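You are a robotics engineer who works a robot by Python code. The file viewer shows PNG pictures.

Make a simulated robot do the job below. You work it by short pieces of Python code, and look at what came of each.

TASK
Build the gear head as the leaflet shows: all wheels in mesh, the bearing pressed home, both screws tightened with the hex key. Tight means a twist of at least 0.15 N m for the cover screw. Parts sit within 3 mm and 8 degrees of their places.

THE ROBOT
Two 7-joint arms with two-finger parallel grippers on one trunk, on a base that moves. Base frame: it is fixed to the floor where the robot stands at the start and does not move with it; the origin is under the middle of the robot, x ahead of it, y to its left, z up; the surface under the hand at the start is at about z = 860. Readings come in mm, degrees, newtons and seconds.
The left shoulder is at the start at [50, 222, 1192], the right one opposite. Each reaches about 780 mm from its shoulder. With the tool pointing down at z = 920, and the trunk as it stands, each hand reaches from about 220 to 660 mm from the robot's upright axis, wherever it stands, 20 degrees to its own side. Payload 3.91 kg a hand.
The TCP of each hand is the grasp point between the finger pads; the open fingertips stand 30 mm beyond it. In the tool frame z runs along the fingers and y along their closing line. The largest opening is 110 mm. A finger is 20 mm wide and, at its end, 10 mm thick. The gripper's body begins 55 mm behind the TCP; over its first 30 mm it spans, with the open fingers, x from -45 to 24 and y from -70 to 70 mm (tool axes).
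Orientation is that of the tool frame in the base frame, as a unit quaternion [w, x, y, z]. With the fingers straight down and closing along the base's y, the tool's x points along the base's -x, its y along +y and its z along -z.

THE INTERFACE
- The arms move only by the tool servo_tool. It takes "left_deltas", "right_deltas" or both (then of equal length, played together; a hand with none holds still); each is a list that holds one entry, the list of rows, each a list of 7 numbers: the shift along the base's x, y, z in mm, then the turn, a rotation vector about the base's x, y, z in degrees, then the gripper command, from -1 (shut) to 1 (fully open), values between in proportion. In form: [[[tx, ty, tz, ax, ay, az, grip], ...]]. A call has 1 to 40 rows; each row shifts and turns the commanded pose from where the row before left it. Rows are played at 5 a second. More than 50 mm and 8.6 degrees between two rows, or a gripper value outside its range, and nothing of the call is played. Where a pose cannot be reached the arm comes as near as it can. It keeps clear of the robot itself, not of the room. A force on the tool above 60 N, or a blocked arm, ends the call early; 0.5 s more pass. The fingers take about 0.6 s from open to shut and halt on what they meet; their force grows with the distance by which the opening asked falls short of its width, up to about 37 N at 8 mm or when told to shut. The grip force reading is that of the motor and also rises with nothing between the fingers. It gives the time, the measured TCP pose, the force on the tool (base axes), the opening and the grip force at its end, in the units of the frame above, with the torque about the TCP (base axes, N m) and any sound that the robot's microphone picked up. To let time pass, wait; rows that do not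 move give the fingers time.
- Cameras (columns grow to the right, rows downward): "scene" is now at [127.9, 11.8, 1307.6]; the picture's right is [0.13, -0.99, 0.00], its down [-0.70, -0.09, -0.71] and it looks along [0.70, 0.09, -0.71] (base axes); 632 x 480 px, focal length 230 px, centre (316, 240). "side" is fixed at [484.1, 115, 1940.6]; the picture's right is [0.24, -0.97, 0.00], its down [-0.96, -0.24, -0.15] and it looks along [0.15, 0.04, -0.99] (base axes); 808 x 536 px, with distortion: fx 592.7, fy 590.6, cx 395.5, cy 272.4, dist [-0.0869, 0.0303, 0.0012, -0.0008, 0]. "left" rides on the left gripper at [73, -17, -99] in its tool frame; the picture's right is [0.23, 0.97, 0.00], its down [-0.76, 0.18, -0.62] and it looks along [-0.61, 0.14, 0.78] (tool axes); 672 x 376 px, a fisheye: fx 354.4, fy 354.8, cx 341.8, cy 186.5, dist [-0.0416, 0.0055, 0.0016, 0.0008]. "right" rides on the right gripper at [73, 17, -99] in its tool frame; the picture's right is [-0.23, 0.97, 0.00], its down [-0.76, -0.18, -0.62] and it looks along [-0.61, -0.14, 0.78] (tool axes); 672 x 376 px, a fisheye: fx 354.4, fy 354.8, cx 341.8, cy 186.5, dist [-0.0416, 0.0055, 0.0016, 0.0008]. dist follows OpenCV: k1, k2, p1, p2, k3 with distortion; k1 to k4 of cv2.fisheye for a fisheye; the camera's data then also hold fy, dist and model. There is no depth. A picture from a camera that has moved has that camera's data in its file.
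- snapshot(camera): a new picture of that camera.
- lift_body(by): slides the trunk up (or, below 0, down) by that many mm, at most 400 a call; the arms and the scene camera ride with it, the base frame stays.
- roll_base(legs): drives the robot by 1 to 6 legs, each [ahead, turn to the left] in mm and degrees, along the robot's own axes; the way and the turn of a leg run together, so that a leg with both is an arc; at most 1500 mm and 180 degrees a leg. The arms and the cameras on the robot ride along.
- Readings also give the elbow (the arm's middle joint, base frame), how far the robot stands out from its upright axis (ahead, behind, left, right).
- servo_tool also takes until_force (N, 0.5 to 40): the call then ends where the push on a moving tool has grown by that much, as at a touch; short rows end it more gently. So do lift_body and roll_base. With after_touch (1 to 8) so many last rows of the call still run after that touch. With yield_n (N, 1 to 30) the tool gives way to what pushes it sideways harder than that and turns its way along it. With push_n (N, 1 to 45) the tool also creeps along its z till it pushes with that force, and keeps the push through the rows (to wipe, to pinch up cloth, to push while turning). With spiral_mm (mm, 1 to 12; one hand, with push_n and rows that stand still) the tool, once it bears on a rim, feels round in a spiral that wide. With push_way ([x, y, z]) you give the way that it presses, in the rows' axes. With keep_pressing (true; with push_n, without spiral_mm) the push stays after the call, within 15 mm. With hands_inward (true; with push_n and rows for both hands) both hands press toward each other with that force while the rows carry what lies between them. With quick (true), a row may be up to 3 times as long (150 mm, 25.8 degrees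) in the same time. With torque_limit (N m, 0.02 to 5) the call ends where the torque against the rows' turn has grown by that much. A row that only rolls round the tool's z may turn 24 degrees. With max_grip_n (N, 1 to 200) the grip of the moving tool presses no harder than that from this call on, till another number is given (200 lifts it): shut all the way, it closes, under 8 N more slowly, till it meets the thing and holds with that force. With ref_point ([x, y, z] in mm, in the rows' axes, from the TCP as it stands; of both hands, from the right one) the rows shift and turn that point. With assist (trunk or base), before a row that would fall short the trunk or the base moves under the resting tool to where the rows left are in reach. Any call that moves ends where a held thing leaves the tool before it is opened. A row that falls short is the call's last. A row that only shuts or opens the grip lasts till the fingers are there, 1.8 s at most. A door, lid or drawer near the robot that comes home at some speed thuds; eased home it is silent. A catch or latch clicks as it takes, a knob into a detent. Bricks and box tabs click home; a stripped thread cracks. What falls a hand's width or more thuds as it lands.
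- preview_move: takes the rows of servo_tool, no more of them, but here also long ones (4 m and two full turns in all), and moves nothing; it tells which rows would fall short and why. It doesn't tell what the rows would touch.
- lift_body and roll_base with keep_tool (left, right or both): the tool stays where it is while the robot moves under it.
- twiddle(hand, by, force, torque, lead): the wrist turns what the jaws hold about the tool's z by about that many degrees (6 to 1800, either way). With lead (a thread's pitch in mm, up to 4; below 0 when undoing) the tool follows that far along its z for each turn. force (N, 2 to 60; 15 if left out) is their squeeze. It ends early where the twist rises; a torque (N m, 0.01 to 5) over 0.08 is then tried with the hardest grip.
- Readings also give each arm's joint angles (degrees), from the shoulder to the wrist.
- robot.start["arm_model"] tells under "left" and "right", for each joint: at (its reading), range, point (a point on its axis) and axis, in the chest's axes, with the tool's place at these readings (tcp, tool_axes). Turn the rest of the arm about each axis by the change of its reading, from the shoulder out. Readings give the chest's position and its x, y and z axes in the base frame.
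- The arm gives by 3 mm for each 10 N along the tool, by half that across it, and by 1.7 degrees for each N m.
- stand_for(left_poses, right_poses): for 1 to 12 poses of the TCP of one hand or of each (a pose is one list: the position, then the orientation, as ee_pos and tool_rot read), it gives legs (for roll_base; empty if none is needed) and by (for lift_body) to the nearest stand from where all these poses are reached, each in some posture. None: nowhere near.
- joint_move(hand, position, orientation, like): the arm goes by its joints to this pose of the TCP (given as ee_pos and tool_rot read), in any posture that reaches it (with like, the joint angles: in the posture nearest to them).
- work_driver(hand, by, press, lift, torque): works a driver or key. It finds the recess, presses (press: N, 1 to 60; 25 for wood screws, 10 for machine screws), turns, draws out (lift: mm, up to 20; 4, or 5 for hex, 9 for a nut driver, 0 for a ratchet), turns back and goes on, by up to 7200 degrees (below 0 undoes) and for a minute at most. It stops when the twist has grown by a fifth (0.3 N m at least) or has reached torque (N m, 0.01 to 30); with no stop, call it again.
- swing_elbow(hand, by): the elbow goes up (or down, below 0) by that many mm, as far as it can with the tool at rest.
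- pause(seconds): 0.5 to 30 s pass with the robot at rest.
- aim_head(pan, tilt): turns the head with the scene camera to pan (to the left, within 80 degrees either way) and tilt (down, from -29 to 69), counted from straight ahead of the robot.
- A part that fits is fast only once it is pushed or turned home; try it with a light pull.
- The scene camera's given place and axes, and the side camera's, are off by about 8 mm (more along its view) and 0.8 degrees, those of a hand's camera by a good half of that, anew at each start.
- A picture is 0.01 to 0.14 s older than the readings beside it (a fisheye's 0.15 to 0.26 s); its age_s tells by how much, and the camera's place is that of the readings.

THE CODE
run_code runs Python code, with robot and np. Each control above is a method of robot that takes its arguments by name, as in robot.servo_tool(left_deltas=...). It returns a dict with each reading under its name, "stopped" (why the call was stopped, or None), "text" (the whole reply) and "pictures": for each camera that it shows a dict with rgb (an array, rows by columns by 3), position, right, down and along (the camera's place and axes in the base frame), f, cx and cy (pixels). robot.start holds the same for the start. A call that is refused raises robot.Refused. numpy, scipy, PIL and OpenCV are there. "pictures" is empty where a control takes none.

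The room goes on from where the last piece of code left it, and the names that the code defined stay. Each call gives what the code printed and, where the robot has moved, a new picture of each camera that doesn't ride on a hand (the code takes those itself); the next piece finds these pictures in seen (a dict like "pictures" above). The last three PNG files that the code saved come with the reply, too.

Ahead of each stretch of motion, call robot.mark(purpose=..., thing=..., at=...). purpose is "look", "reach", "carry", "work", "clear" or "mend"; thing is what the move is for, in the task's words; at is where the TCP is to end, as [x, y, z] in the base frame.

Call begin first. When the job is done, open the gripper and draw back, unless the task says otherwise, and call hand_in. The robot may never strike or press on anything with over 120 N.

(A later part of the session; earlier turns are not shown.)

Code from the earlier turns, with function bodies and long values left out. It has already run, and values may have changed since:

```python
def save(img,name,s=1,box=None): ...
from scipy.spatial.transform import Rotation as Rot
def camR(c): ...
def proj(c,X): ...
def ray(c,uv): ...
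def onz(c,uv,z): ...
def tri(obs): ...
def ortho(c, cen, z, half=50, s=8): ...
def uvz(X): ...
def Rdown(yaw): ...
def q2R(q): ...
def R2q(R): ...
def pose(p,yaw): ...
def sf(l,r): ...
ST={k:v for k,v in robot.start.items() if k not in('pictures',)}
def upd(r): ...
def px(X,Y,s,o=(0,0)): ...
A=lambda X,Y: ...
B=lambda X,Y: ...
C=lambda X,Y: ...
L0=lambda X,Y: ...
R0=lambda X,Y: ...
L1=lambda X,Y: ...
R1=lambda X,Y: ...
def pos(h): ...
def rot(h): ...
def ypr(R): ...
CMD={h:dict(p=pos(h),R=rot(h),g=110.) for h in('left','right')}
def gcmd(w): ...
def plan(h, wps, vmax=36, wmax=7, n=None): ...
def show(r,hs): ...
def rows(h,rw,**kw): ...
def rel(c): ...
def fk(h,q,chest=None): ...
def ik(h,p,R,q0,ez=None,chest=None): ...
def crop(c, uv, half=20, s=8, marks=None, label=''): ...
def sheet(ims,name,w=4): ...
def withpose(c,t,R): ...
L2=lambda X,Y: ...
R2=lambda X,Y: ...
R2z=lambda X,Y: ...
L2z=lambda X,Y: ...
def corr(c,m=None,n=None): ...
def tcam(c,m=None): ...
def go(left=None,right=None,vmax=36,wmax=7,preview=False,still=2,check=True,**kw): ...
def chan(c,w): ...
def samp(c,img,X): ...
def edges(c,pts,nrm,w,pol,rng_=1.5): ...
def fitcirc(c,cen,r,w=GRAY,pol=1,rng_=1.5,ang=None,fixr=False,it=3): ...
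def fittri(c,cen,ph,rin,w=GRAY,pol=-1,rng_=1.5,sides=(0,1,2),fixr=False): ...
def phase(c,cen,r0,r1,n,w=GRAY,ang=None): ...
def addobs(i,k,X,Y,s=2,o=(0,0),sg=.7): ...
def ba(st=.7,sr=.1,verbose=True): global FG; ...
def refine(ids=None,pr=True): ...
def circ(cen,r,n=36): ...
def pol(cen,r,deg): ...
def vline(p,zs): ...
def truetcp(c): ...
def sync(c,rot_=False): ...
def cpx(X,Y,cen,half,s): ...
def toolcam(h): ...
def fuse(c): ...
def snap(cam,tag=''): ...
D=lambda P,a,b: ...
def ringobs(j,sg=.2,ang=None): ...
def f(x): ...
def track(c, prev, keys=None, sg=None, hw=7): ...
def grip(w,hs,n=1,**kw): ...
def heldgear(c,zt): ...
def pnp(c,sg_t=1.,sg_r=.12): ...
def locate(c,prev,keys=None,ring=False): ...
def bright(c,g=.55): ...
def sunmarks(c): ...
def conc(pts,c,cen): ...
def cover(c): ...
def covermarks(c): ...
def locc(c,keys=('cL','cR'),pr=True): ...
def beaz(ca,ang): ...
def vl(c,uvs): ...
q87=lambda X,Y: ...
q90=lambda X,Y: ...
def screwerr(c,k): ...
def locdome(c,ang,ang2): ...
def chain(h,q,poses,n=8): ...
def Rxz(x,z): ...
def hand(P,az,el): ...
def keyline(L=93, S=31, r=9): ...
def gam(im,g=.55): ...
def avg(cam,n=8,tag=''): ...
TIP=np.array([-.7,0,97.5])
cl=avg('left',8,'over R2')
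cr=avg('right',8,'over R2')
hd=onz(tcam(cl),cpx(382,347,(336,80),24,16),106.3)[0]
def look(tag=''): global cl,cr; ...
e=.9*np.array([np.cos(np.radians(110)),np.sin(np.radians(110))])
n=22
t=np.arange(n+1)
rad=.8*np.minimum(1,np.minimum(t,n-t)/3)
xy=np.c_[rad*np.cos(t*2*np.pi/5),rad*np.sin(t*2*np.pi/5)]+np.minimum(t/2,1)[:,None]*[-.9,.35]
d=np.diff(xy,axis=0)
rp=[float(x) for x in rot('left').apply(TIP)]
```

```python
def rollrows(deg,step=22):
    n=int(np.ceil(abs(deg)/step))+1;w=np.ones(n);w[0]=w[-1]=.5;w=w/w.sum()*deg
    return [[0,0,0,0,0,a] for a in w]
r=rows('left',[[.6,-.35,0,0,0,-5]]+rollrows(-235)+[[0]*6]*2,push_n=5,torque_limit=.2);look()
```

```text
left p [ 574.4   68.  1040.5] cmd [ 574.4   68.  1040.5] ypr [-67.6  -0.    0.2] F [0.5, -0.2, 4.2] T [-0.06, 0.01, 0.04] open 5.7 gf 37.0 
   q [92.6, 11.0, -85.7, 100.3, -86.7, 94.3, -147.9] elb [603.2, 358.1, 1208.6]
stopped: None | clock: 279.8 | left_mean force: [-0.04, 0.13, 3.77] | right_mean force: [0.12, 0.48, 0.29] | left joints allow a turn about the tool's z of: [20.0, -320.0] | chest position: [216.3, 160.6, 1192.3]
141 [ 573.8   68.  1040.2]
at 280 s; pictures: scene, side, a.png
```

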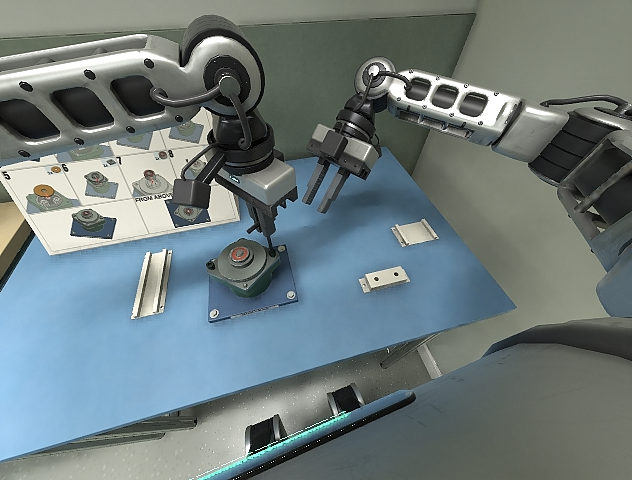

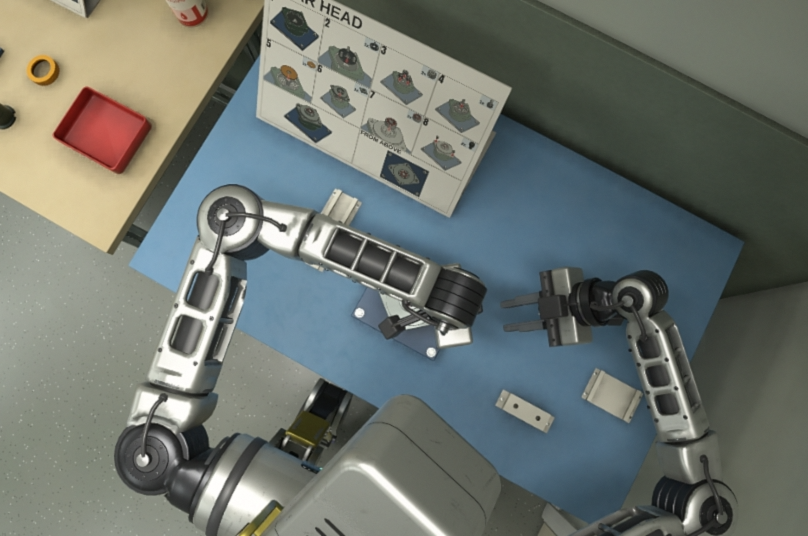

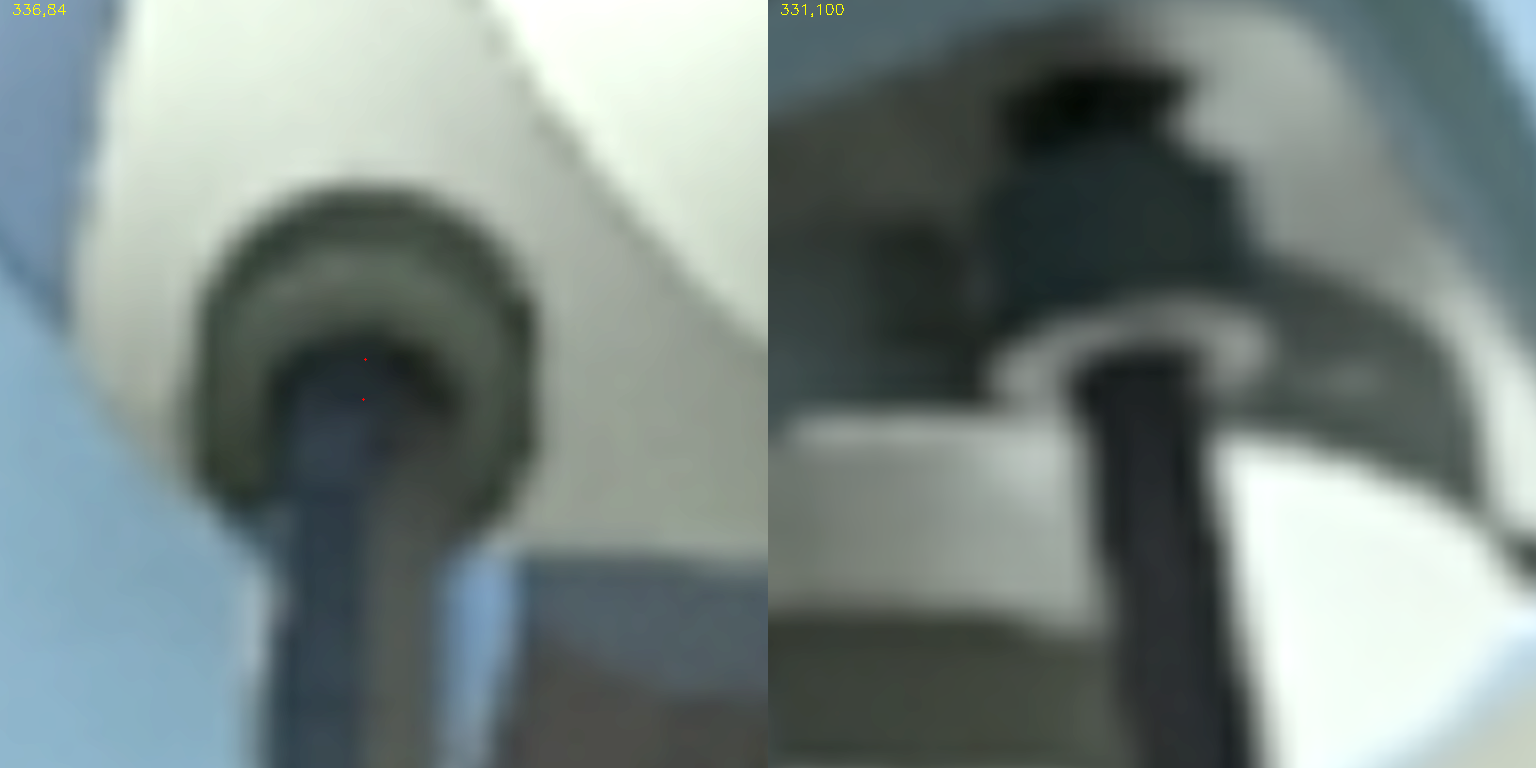

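```python
import io,contextlib
def quiet(f,*a,**k):
    with contextlib.redirect_stdout(io.StringIO()): r=f(*a,**k)
    ex=[l for l in r['text'].split('\n') if l.startswith(('heard','stopped'))or 'short' in l]
    print('  t',ST['clock'],pos('left'),ypr(rot('left')),'F',ST['left_wrist_force'],'Fm',r.get('left_mean force'),'T',ST['left_wrist_torque'],'op',ST['left_opening'],'q7',ST['left_joint angles'][6],ex)
    return r
def rewind(back=308,lift=8.6,down=2.6):
    R0=rot('left');R1=Rot.from_euler('z',back,degrees=True)*R0;T=np.array([TIP[0],TIP[1],0]);d=R0.apply(T)-R1.apply(T)
    return quiet(rows,'left',[[0,0,lift*.4,0,0,2],[0,0,lift*.4,0,0,0],[0,0,lift*.2,0,0,0],[d[0],d[1],0,0,0,2]]+rollrows(back-4,23.5)+[[0,0,-down,0,0,0]])
def seat(n=10,rate=2.,rad=.8,off=(0,0)):
    t=np.arange(n+1);rd=rad*np.minimum(1,np.minimum(t,n-t)/2)
    xy=np.c_[rd*np.cos(t*2*np.pi/5),rd*np.sin(t*2*np.pi/5)]+np.minimum(t/2,1)[:,None]*np.array(off);d=np.diff(xy,axis=0)
    return quiet(rows,'left',[[*d[i],0,0,0,-rate] for i in range(n)]+[[0]*6]*2,push_n=5,ref_point=[float(x) for x in rot('left').apply(TIP)],torque_limit=.2)
zin=pos('left')[2];rewind();seat();print('above seat',pos('left')[2]-zin);look()
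```

```text
t 284.1 [ 576.7   67.  1043.7] [-119.3    0.3   -0.2] F [0.5, 0.8, -0.4] Fm None T [0.08, -0.04, 0.03] op 5.7 q7 158.5 []
  t 286.8 [ 576.5   68.4 1041.4] [-139.3    0.4    0.2] F [0.6, 0.5, 5.1] Fm [0.89, 0.41, 4.24] T [0.05, -0.01, 0.01] op 5.7 q7 139.2 []
above seat 0.900000000000091
143 [ 574.7   68.9 1040.5]
at 287 s; pictures: scene, side, a.png
```

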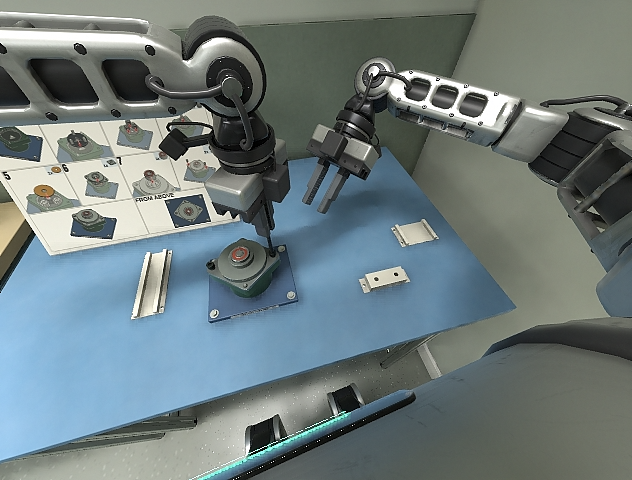

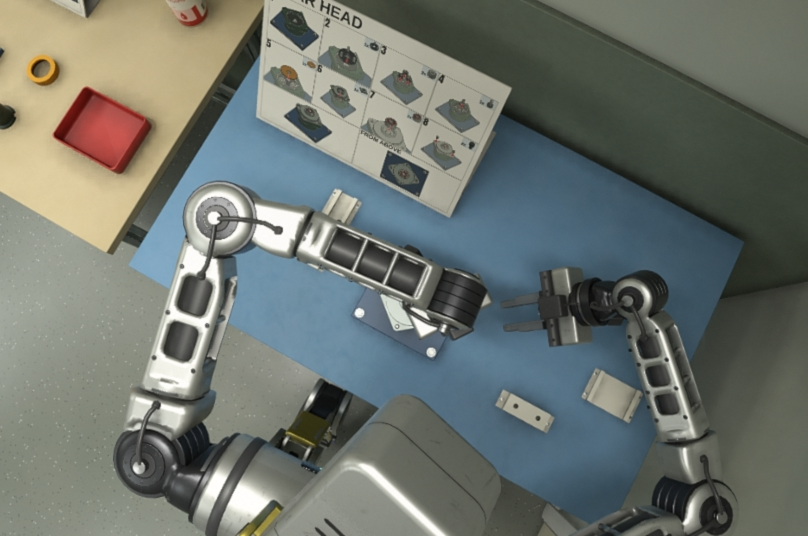

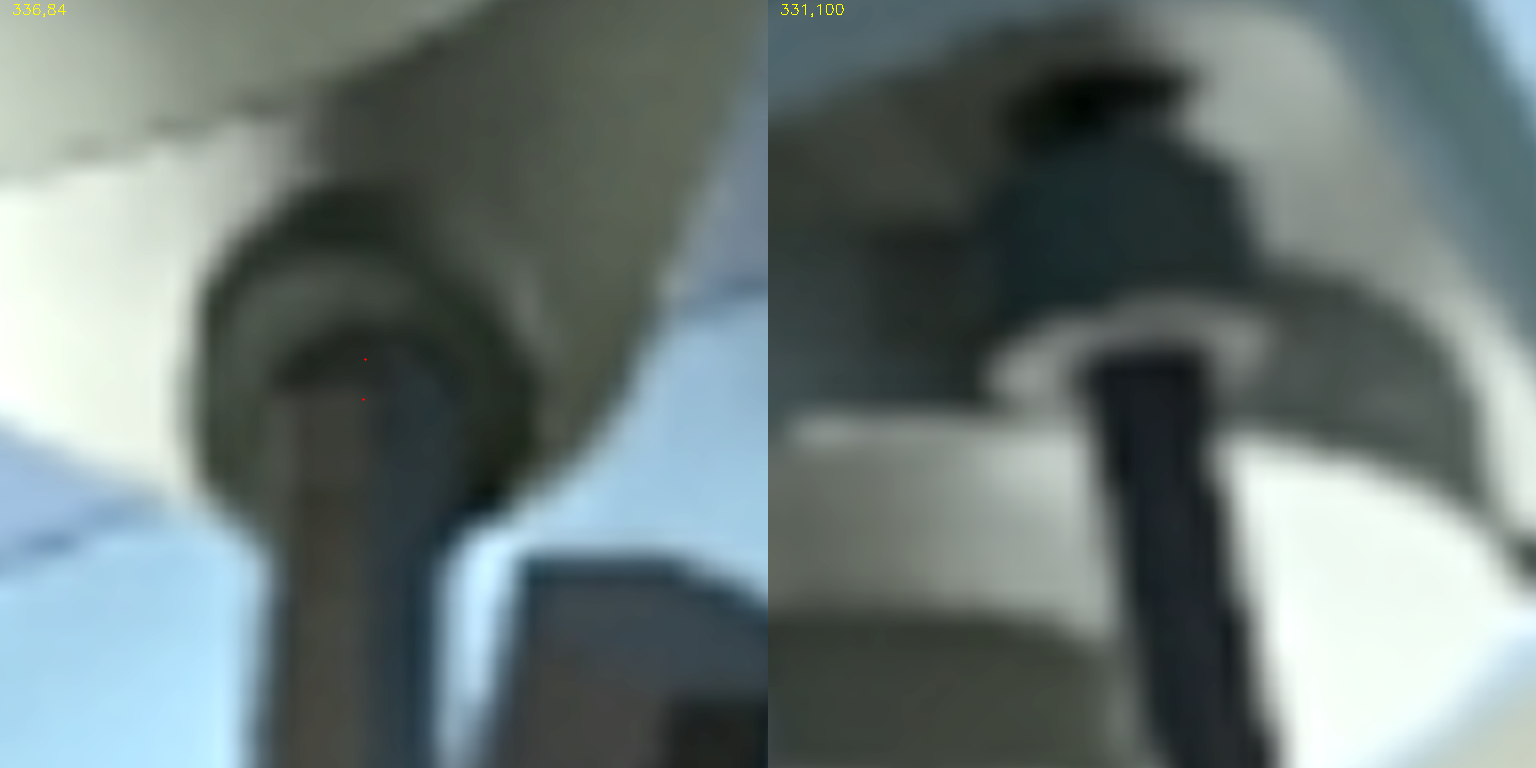

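```python
def stroke(step=22,lim=.2,to=-148):
    deg=to-ST['left_joint angles'][6];Fm=np.array(ST['left_mean force']);d=np.clip(Fm[:2]*.3,-.6,.6)
    return quiet(rows,'left',[[d[0],d[1],0,0,0,-4]]+rollrows(deg+4,step)[:37]+[[0]*6]*2,push_n=5,torque_limit=lim)
def reseat():
    zin=pos('left')[2];rewind(back=306,down=4.)
    if ST['left_wrist_force'][2]>2 or pos('left')[2]-zin>3.6:
        seat()
        if pos('left')[2]-zin>3: raise RuntimeError('not seated')
    else: ST['left_mean force']=[0,0,0]
try:
    for i in range(3):
        if i: reseat()
        r=stroke()
        if r['stopped']: break
finally: look()
```

```text
t 290.6 [ 574.4   67.6 1039.8] [-66.4  -0.1   0.1] F [-0.1, 0.3, 5.8] Fm [-0.55, 0.72, 4.67] T [0.04, -0.02, 0.04] op 5.7 q7 -146.8 []
  t 294.9 [ 575.4   68.4 1041.2] [-120.7   -0.    -0.2] F [-0.7, -0.4, 0.3] Fm None T [0.01, 0.06, 0.0] op 5.7 q7 157.3 []
  t 298.7 [ 574.8   68.5 1038.4] [-65.8   0.1  -0.3] F [-1.0, -1.0, 5.4] Fm [-1.56, -0.01, 4.48] T [-0.02, 0.09, 0.0] op 5.7 q7 -146.7 []
  t 303.0 [ 577.    68.  1043.1] [-119.4    0.1    0.1] F [0.9, -1.2, 5.6] Fm None T [0.01, -0.06, -0.03] op 5.7 q7 158.5 []
  t 305.6 [ 575.4   66.9 1042.2] [-139.4    0.    -0.1] F [-0.2, 0.8, 6.5] Fm [0.26, 0.77, 4.42] T [0.03, 0.04, 0.01] op 5.7 q7 138.8 []
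145 [ 575.6   67.5 1042.4]
Traceback (most recent call last):
  File "code115", line 12, in <module>
    if i: reseat()
          ~~~~~~^^
  File "code115", line 8, in reseat
    if pos('left')[2]-zin>3: raise RuntimeError('not seated')
                             ^^^^^^^^^^^^^^^^^^^^^^^^^^^^^^^^
RuntimeError: not seated
at 306 s; pictures: scene, side, a.png
```

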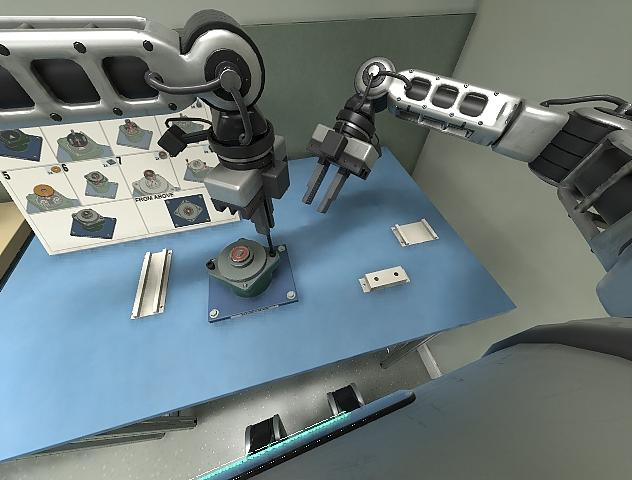

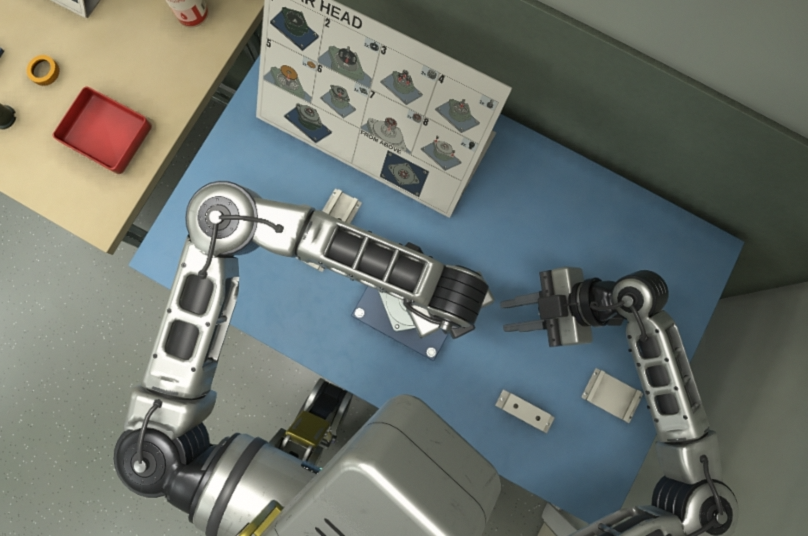

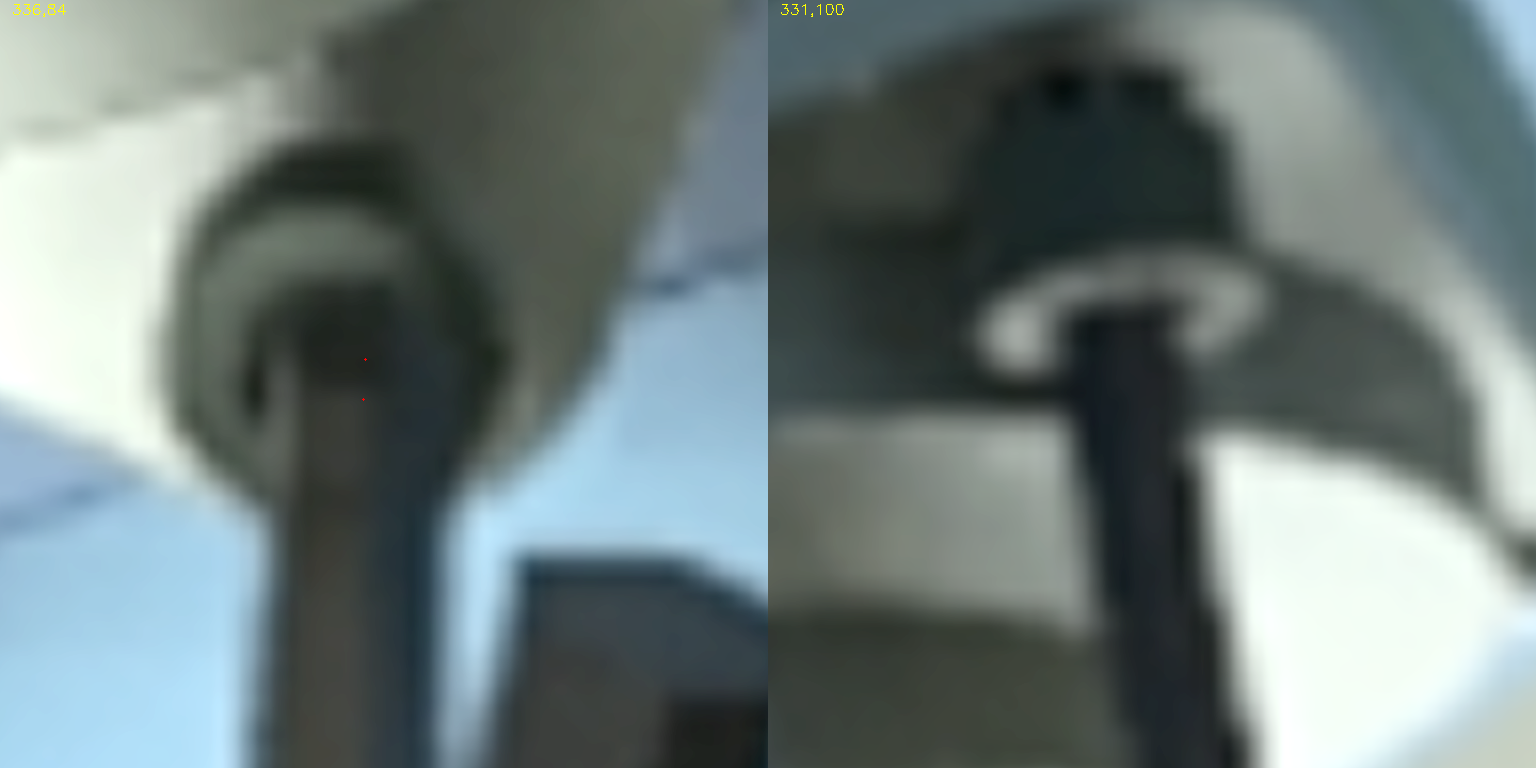

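```python
seat(rate=-2,off=(-.6,1.15));look()
```

```text
t 308.2 [ 575.2   69.6 1038.1] [-119.7   -0.3   -0. ] F [0.2, -2.3, 5.2] Fm [-0.61, -1.89, 5.07] T [-0.18, 0.04, -0.03] op 5.7 q7 158.7 []
147 [ 574.6   68.5 1038.3]
at 308 s; pictures: scene, side, a.png
```

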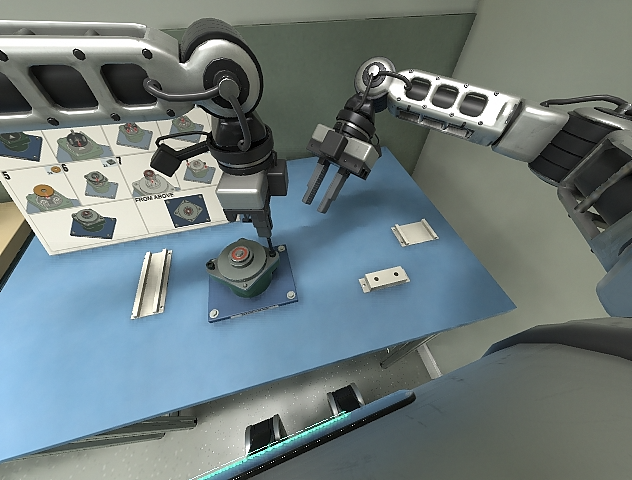

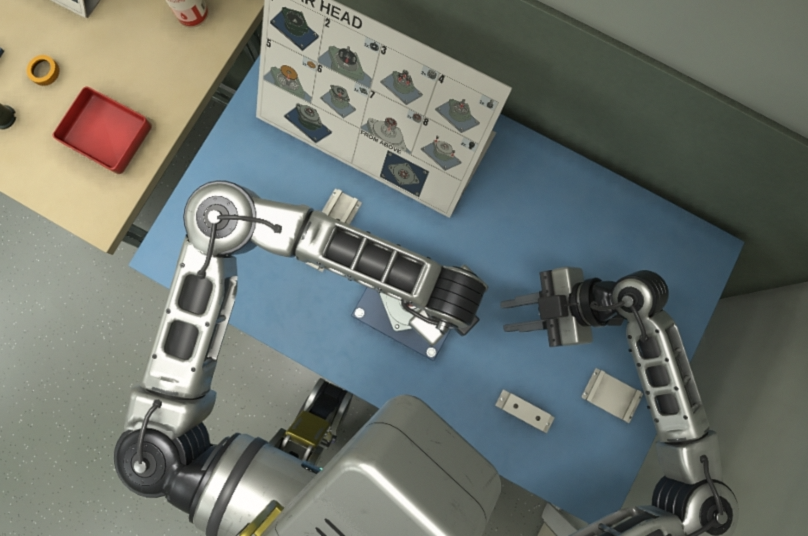

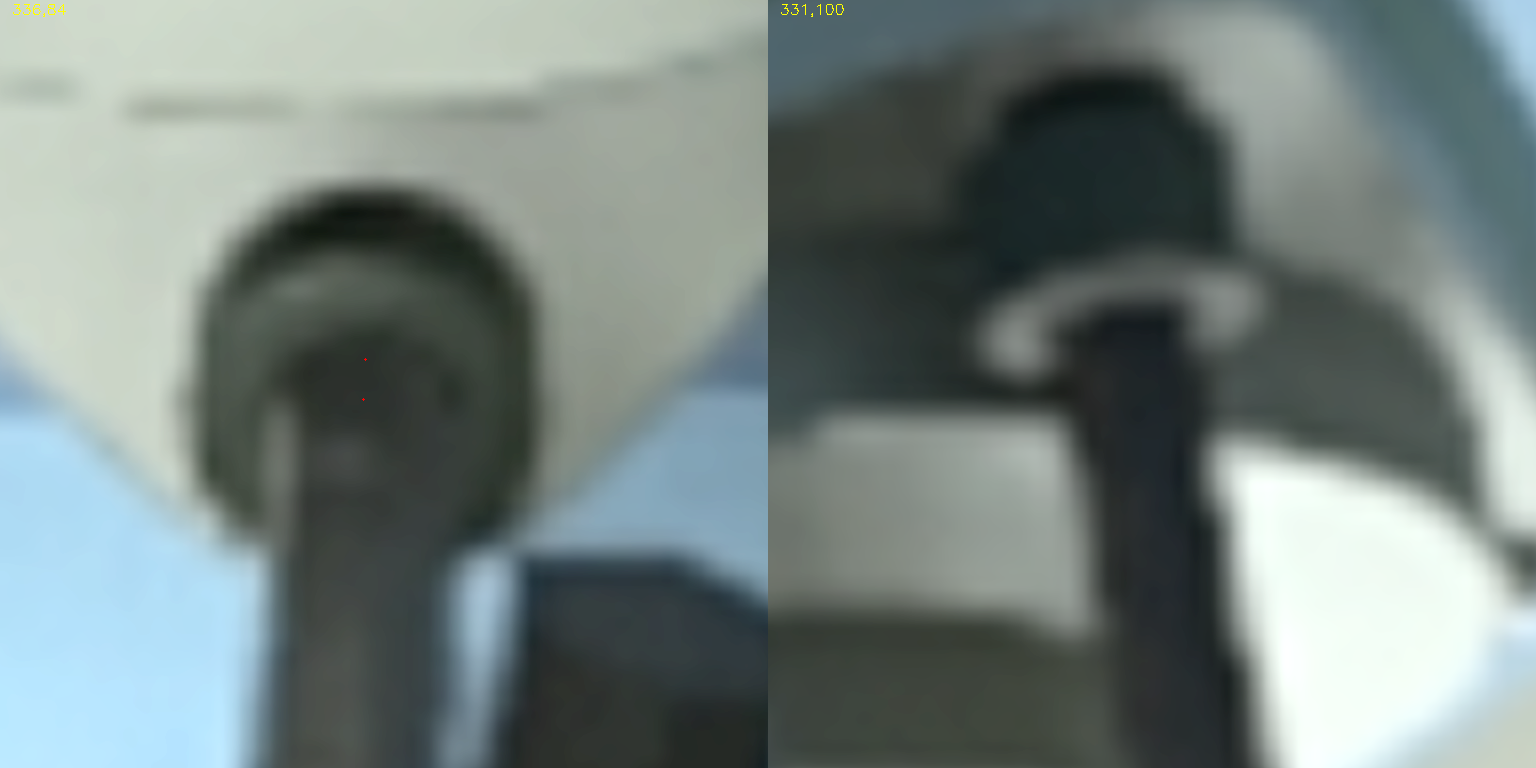

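```python
def rewind(back=306,lift=8.2,down=3.8):
    R0=rot('left');R1=Rot.from_euler('z',back,degrees=True)*R0;T=np.array([TIP[0],TIP[1],0]);d=(R0.apply(T)-R1.apply(T))[:2]+np.clip(np.array(ST['left_mean force'][:2])*.35,-1,1)
    return quiet(rows,'left',[[d[0]/2,d[1]/2,lift*.4,0,0,2],[0,0,lift*.4,0,0,0],[d[0]/2,d[1]/2,lift*.2,0,0,2]]+rollrows(back-4,23.5)+[[0,0,-down,0,0,0]])
def reseat(back=306):
    zin=pos('left')[2];rewind(back)
    if ST['left_wrist_force'][2]>2 or pos('left')[2]-zin>3.6:
        seat(rad=1.1,rate=1.5)
        if pos('left')[2]-zin>2.5: raise RuntimeError('not seated')
    else: ST['left_mean force']=[0,0,0]
try:
    r=stroke()
    if not r['stopped']: reseat();r=stroke(16)
finally: look()
```

```text
t 312.1 [ 575.9   68.6 1036.2] [-66.3  -0.3  -0.3] F [-0.2, -0.8, 5.1] Fm [-0.31, -1.14, 4.3] T [-0.11, 0.01, 0.03] op 5.7 q7 -146.8 []
  t 316.0 [ 575.6   67.4 1039. ] [-120.5   -0.1    0.1] F [-1.0, 0.0, -0.3] Fm None T [-0.03, 0.08, -0.01] op 5.7 q7 158.1 []
  t 320.8 [ 574.6   69.6 1034.7] [-66.7  -0.3  -0.2] F [-0.8, -0.6, 4.7] Fm [-1.21, -0.66, 4.4] T [-0.07, 0.06, 0.0] op 5.7 q7 -147.5 []
149 [ 574.4   69.1 1035.5]
at 321 s; pictures: scene, side, a.png
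```

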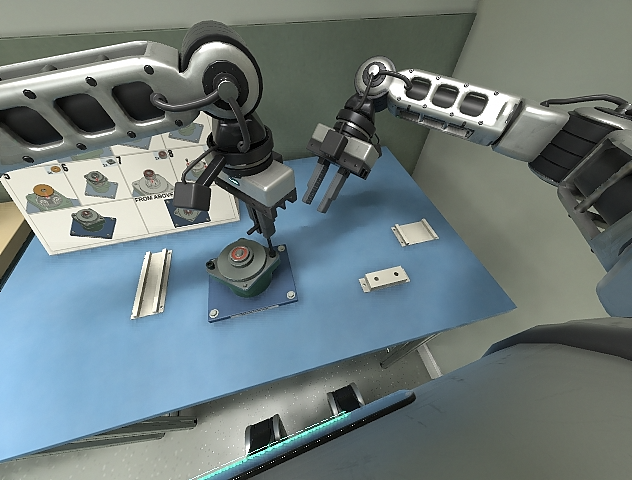

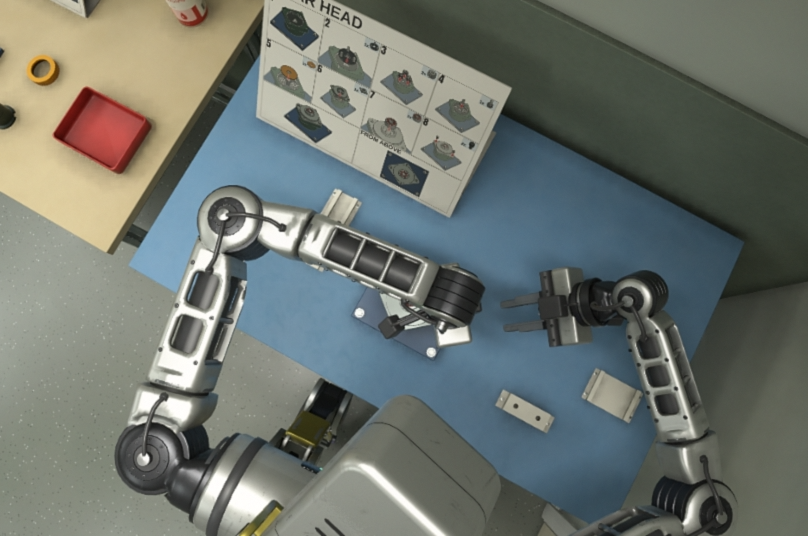

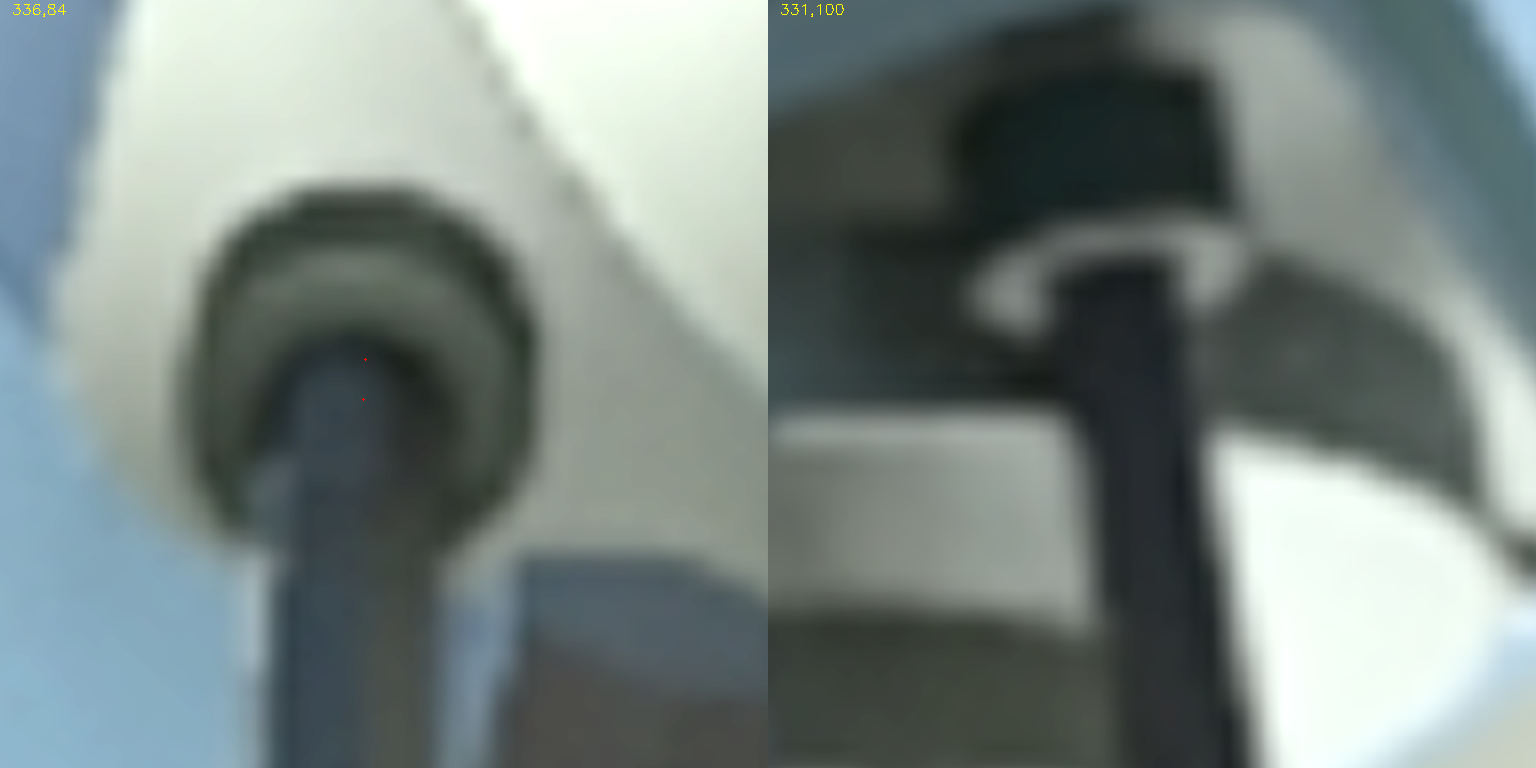

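```python
try:
    reseat();r=stroke(8.3,lim=.12)
finally: look()
print(r['text'])
```

```text
t 324.8 [ 576.5   67.8 1041.3] [-120.3    0.1    0.1] F [-1.2, -0.3, 6.1] Fm None T [0.05, 0.04, -0.04] op 5.7 q7 157.9 []
  t 327.3 [ 576.9   67.6 1041.2] [-135.3    0.     0.3] F [-0.4, 0.1, 3.7] Fm [-0.15, 0.7, 3.95] T [0.02, 0.05, 0.01] op 5.7 q7 143.0 []
151 [ 576.1   68.  1041.4]
Traceback (most recent call last):
  File "code118", line 2, in <module>
    reseat();r=stroke(8.3,lim=.12)
    ~~~~~~^^
  File "code117", line 8, in reseat
    if pos('left')[2]-zin>2.5: raise RuntimeError('not seated')
                               ^^^^^^^^^^^^^^^^^^^^^^^^^^^^^^^^
RuntimeError: not seated
at 327 s; pictures: scene, side, a.png
```

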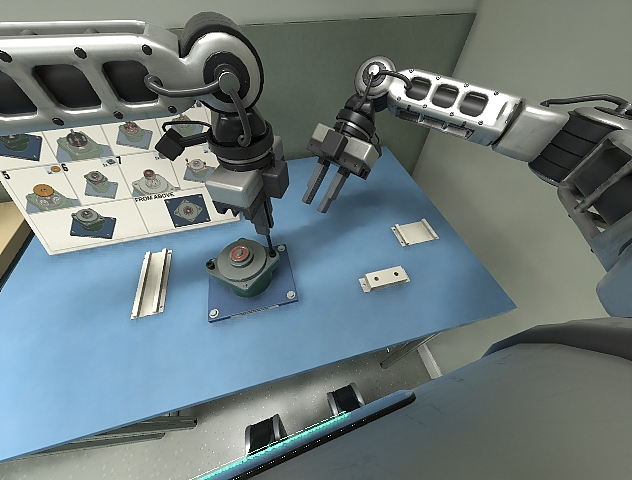

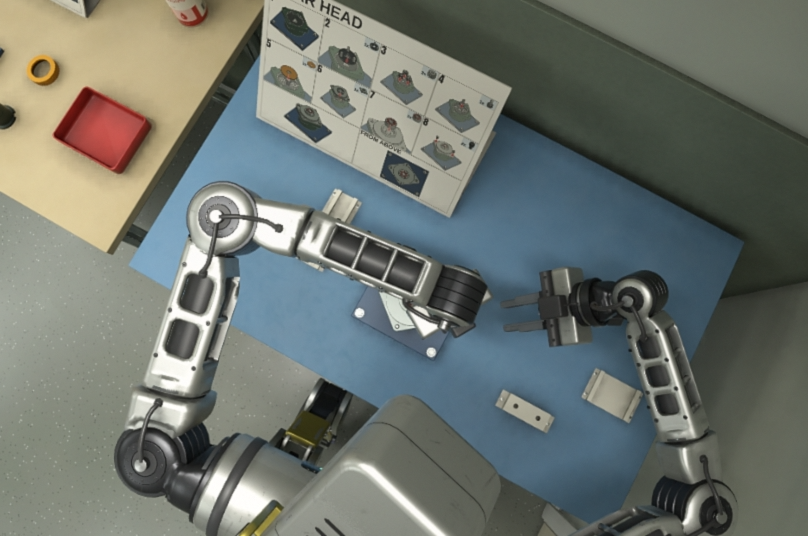

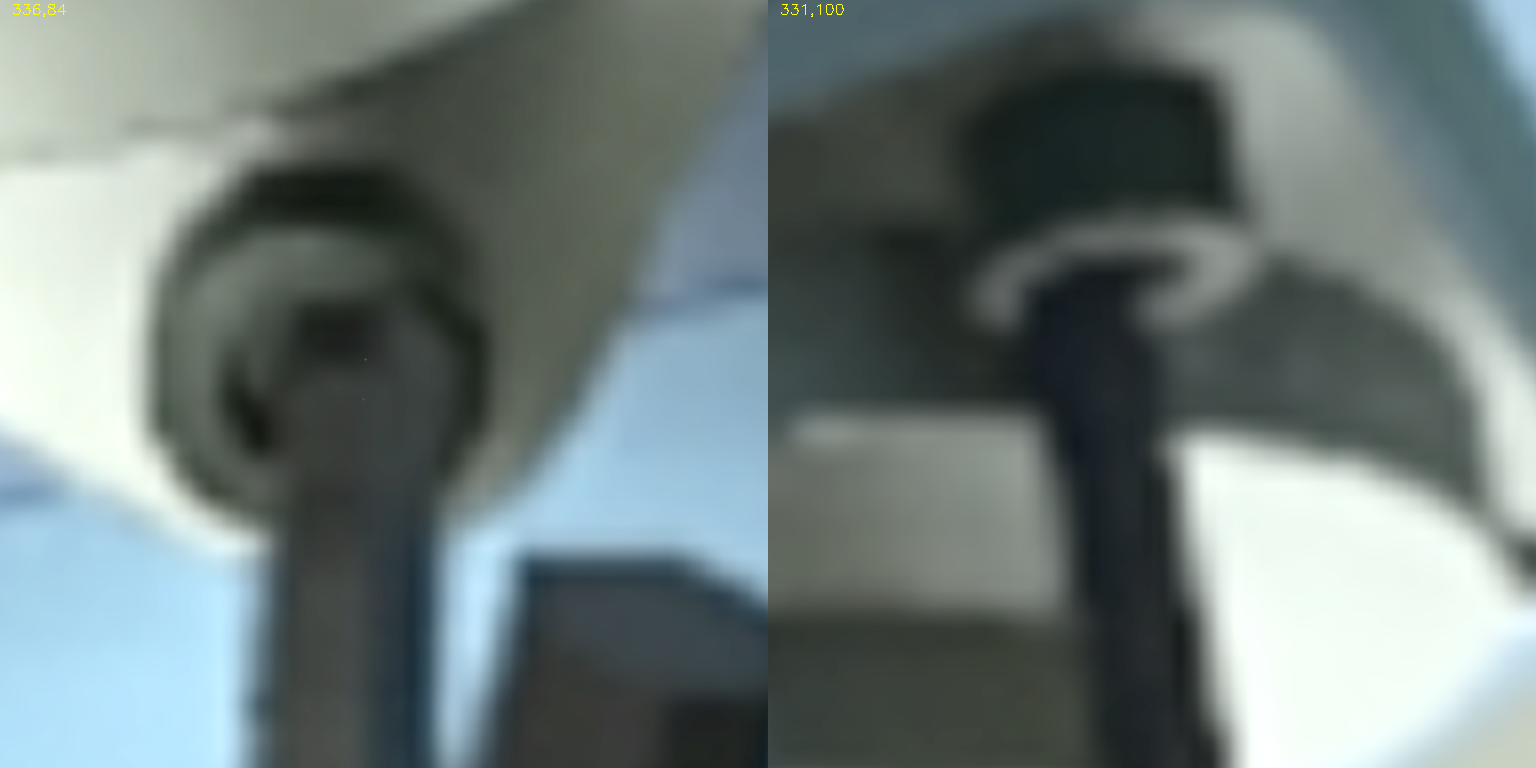

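```python
try:
    seat(rate=-1.5,off=(-1.7,.7))
    assert pos('left')[2]<1038
    r=stroke(8.3,lim=.12);print(r['text'])
finally: look()
```

```text
t 330.1 [ 576.    67.9 1036.4] [-120.7   -0.5   -0.1] F [-0.7, -0.7, 4.0] Fm [-0.47, -0.95, 4.44] T [-0.09, 0.08, 0.01] op 5.7 q7 157.7 []
  t 335.6 [ 573.9   68.4 1036.3] [56.2  0.4 -0.5] F [-0.4, 0.2, 0.2] Fm None T [0.03, 0.0, 0.02] op 5.7 q7 -24.2 ['stopped in row 25 (left hand): the torque grew by the amount asked; the commanded pose is now the measured one']
clock: 335.6
left_ee_pos: [573.9, 68.4, 1036.3]
left_tool_rot: [-0.001, -0.471, 0.882, -0.005]
left_wrist_force: [-0.4, 0.2, 0.2]
left_wrist_torque: [0.03, 0.0, 0.02]
left_opening: 5.7
left_gripper_force: 36.6
left_joint angles: [93.5, 11.4, -87.3, 100.7, -86.2, 92.2, -24.2]
left_elbow: [605.7, 358.3, 1211.5]
right_ee_pos: [602.6, -48.4, 1020.5]
right_tool_rot: [-0.216, 0.756, -0.531, -0.316]
right_wrist_force: [-0.4, -0.4, -0.4]
right_wrist_torque: [0.01, 0.0, -0.04]
right_opening: 25.8
right_gripper_force: 0.1
right_joint angles: [73.9, 48.0, -74.2, 91.6, -56.4, 85.0, 101.4]
right_elbow: [394.9, -307.7, 1138.6]
left joints allow a turn about the tool's z of: [140.0, -200.0]
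trunk travel left (down, up): [-434.0, 49.0]
robot x, y, heading: [218.3, 156.7, -10.2]
stands out: [540.0, 293.0, 309.0, 500.0]
chest position: [216.3, 160.1, 1192.5]
chest axes: [[0.9845, -0.1753, 0.0001], [0.1753, 0.9845, 0.0001], [-0.0001, -0.0001, 1.0]]
head pan, tilt: [-18.1, 52.1]
stopped in row 25 (left hand): the torque grew by the amount asked; the commanded pose is now the measured one
153 [ 574.4   69.  1036. ]
at 336 s; pictures: scene, side, a.png
```

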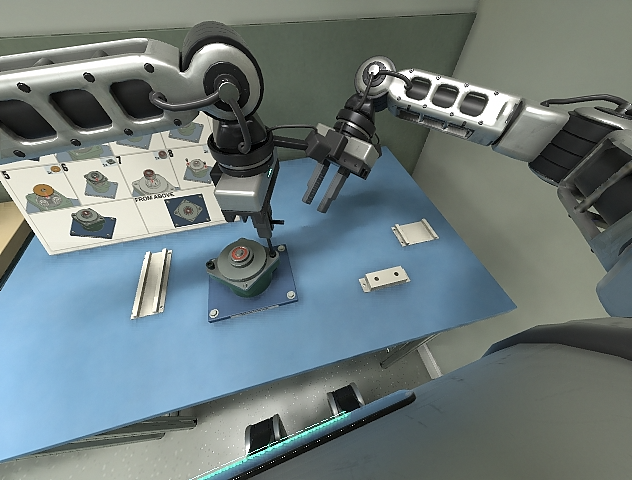

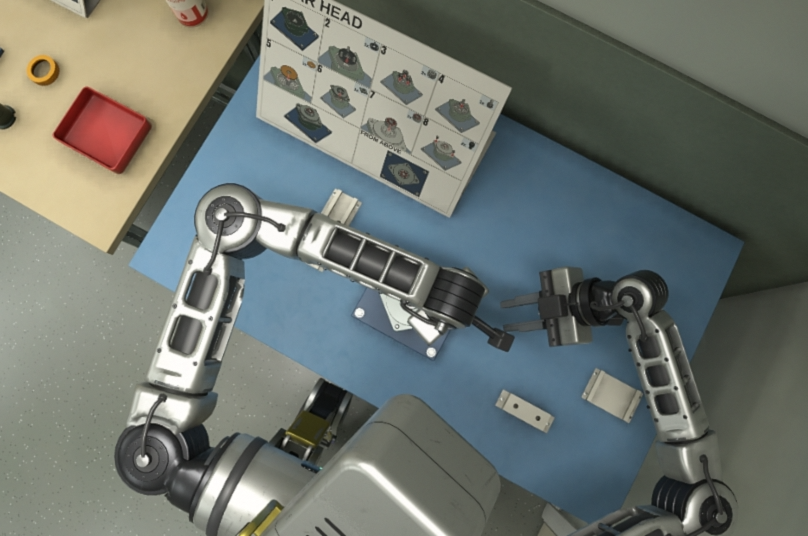

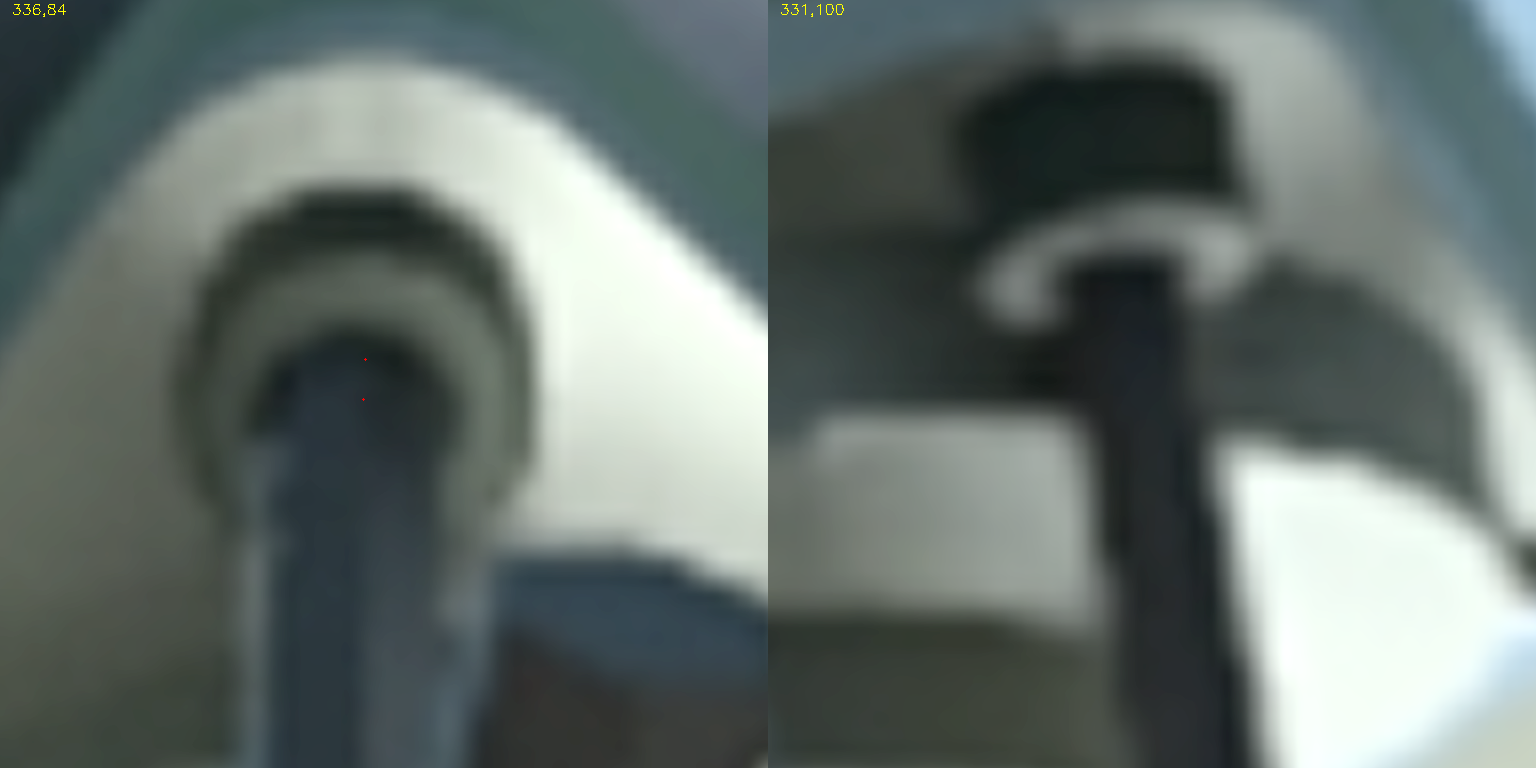

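```python
def tighten(goal=.25,first=3,step=2,n=8):
    for i in range(n):
        r=quiet(rows,'left',[[0,0,-.8 if i==0 else 0,0,0,-(first if i==0 else step)],[0]*6],torque_limit=.4)
        if r['stopped'] or ST['left_wrist_torque'][2]>=goal or ST['left_opening']>7 or 'heard' in r: break
tighten(n=6);look()
```

```text
t 336.2 [ 573.9   68.4 1036.3] [53.1  0.5 -0.4] F [-0.4, 0.0, 2.5] Fm None T [0.0, 0.02, 0.05] op 5.7 q7 -27.4 []
  t 336.6 [ 574.2   68.1 1036.4] [51.3  0.4  0. ] F [-0.9, -0.8, 0.8] Fm None T [0.09, 0.06, 0.11] op 5.7 q7 -29.4 []
  t 337.1 [ 573.9   68.  1036.4] [49.6  0.1 -0.2] F [-1.1, 0.0, -0.3] Fm None T [0.11, 0.09, 0.19] op 5.7 q7 -30.9 []
  t 337.6 [ 573.8   67.9 1035. ] [47.4  0.2  0.1] F [-1.6, -0.9, 0.0] Fm None T [0.08, 0.12, 0.28] op 5.7 q7 -33.2 []
155 [ 574.2   68.3 1035.5]
at 338 s; pictures: scene, side, a.png
```

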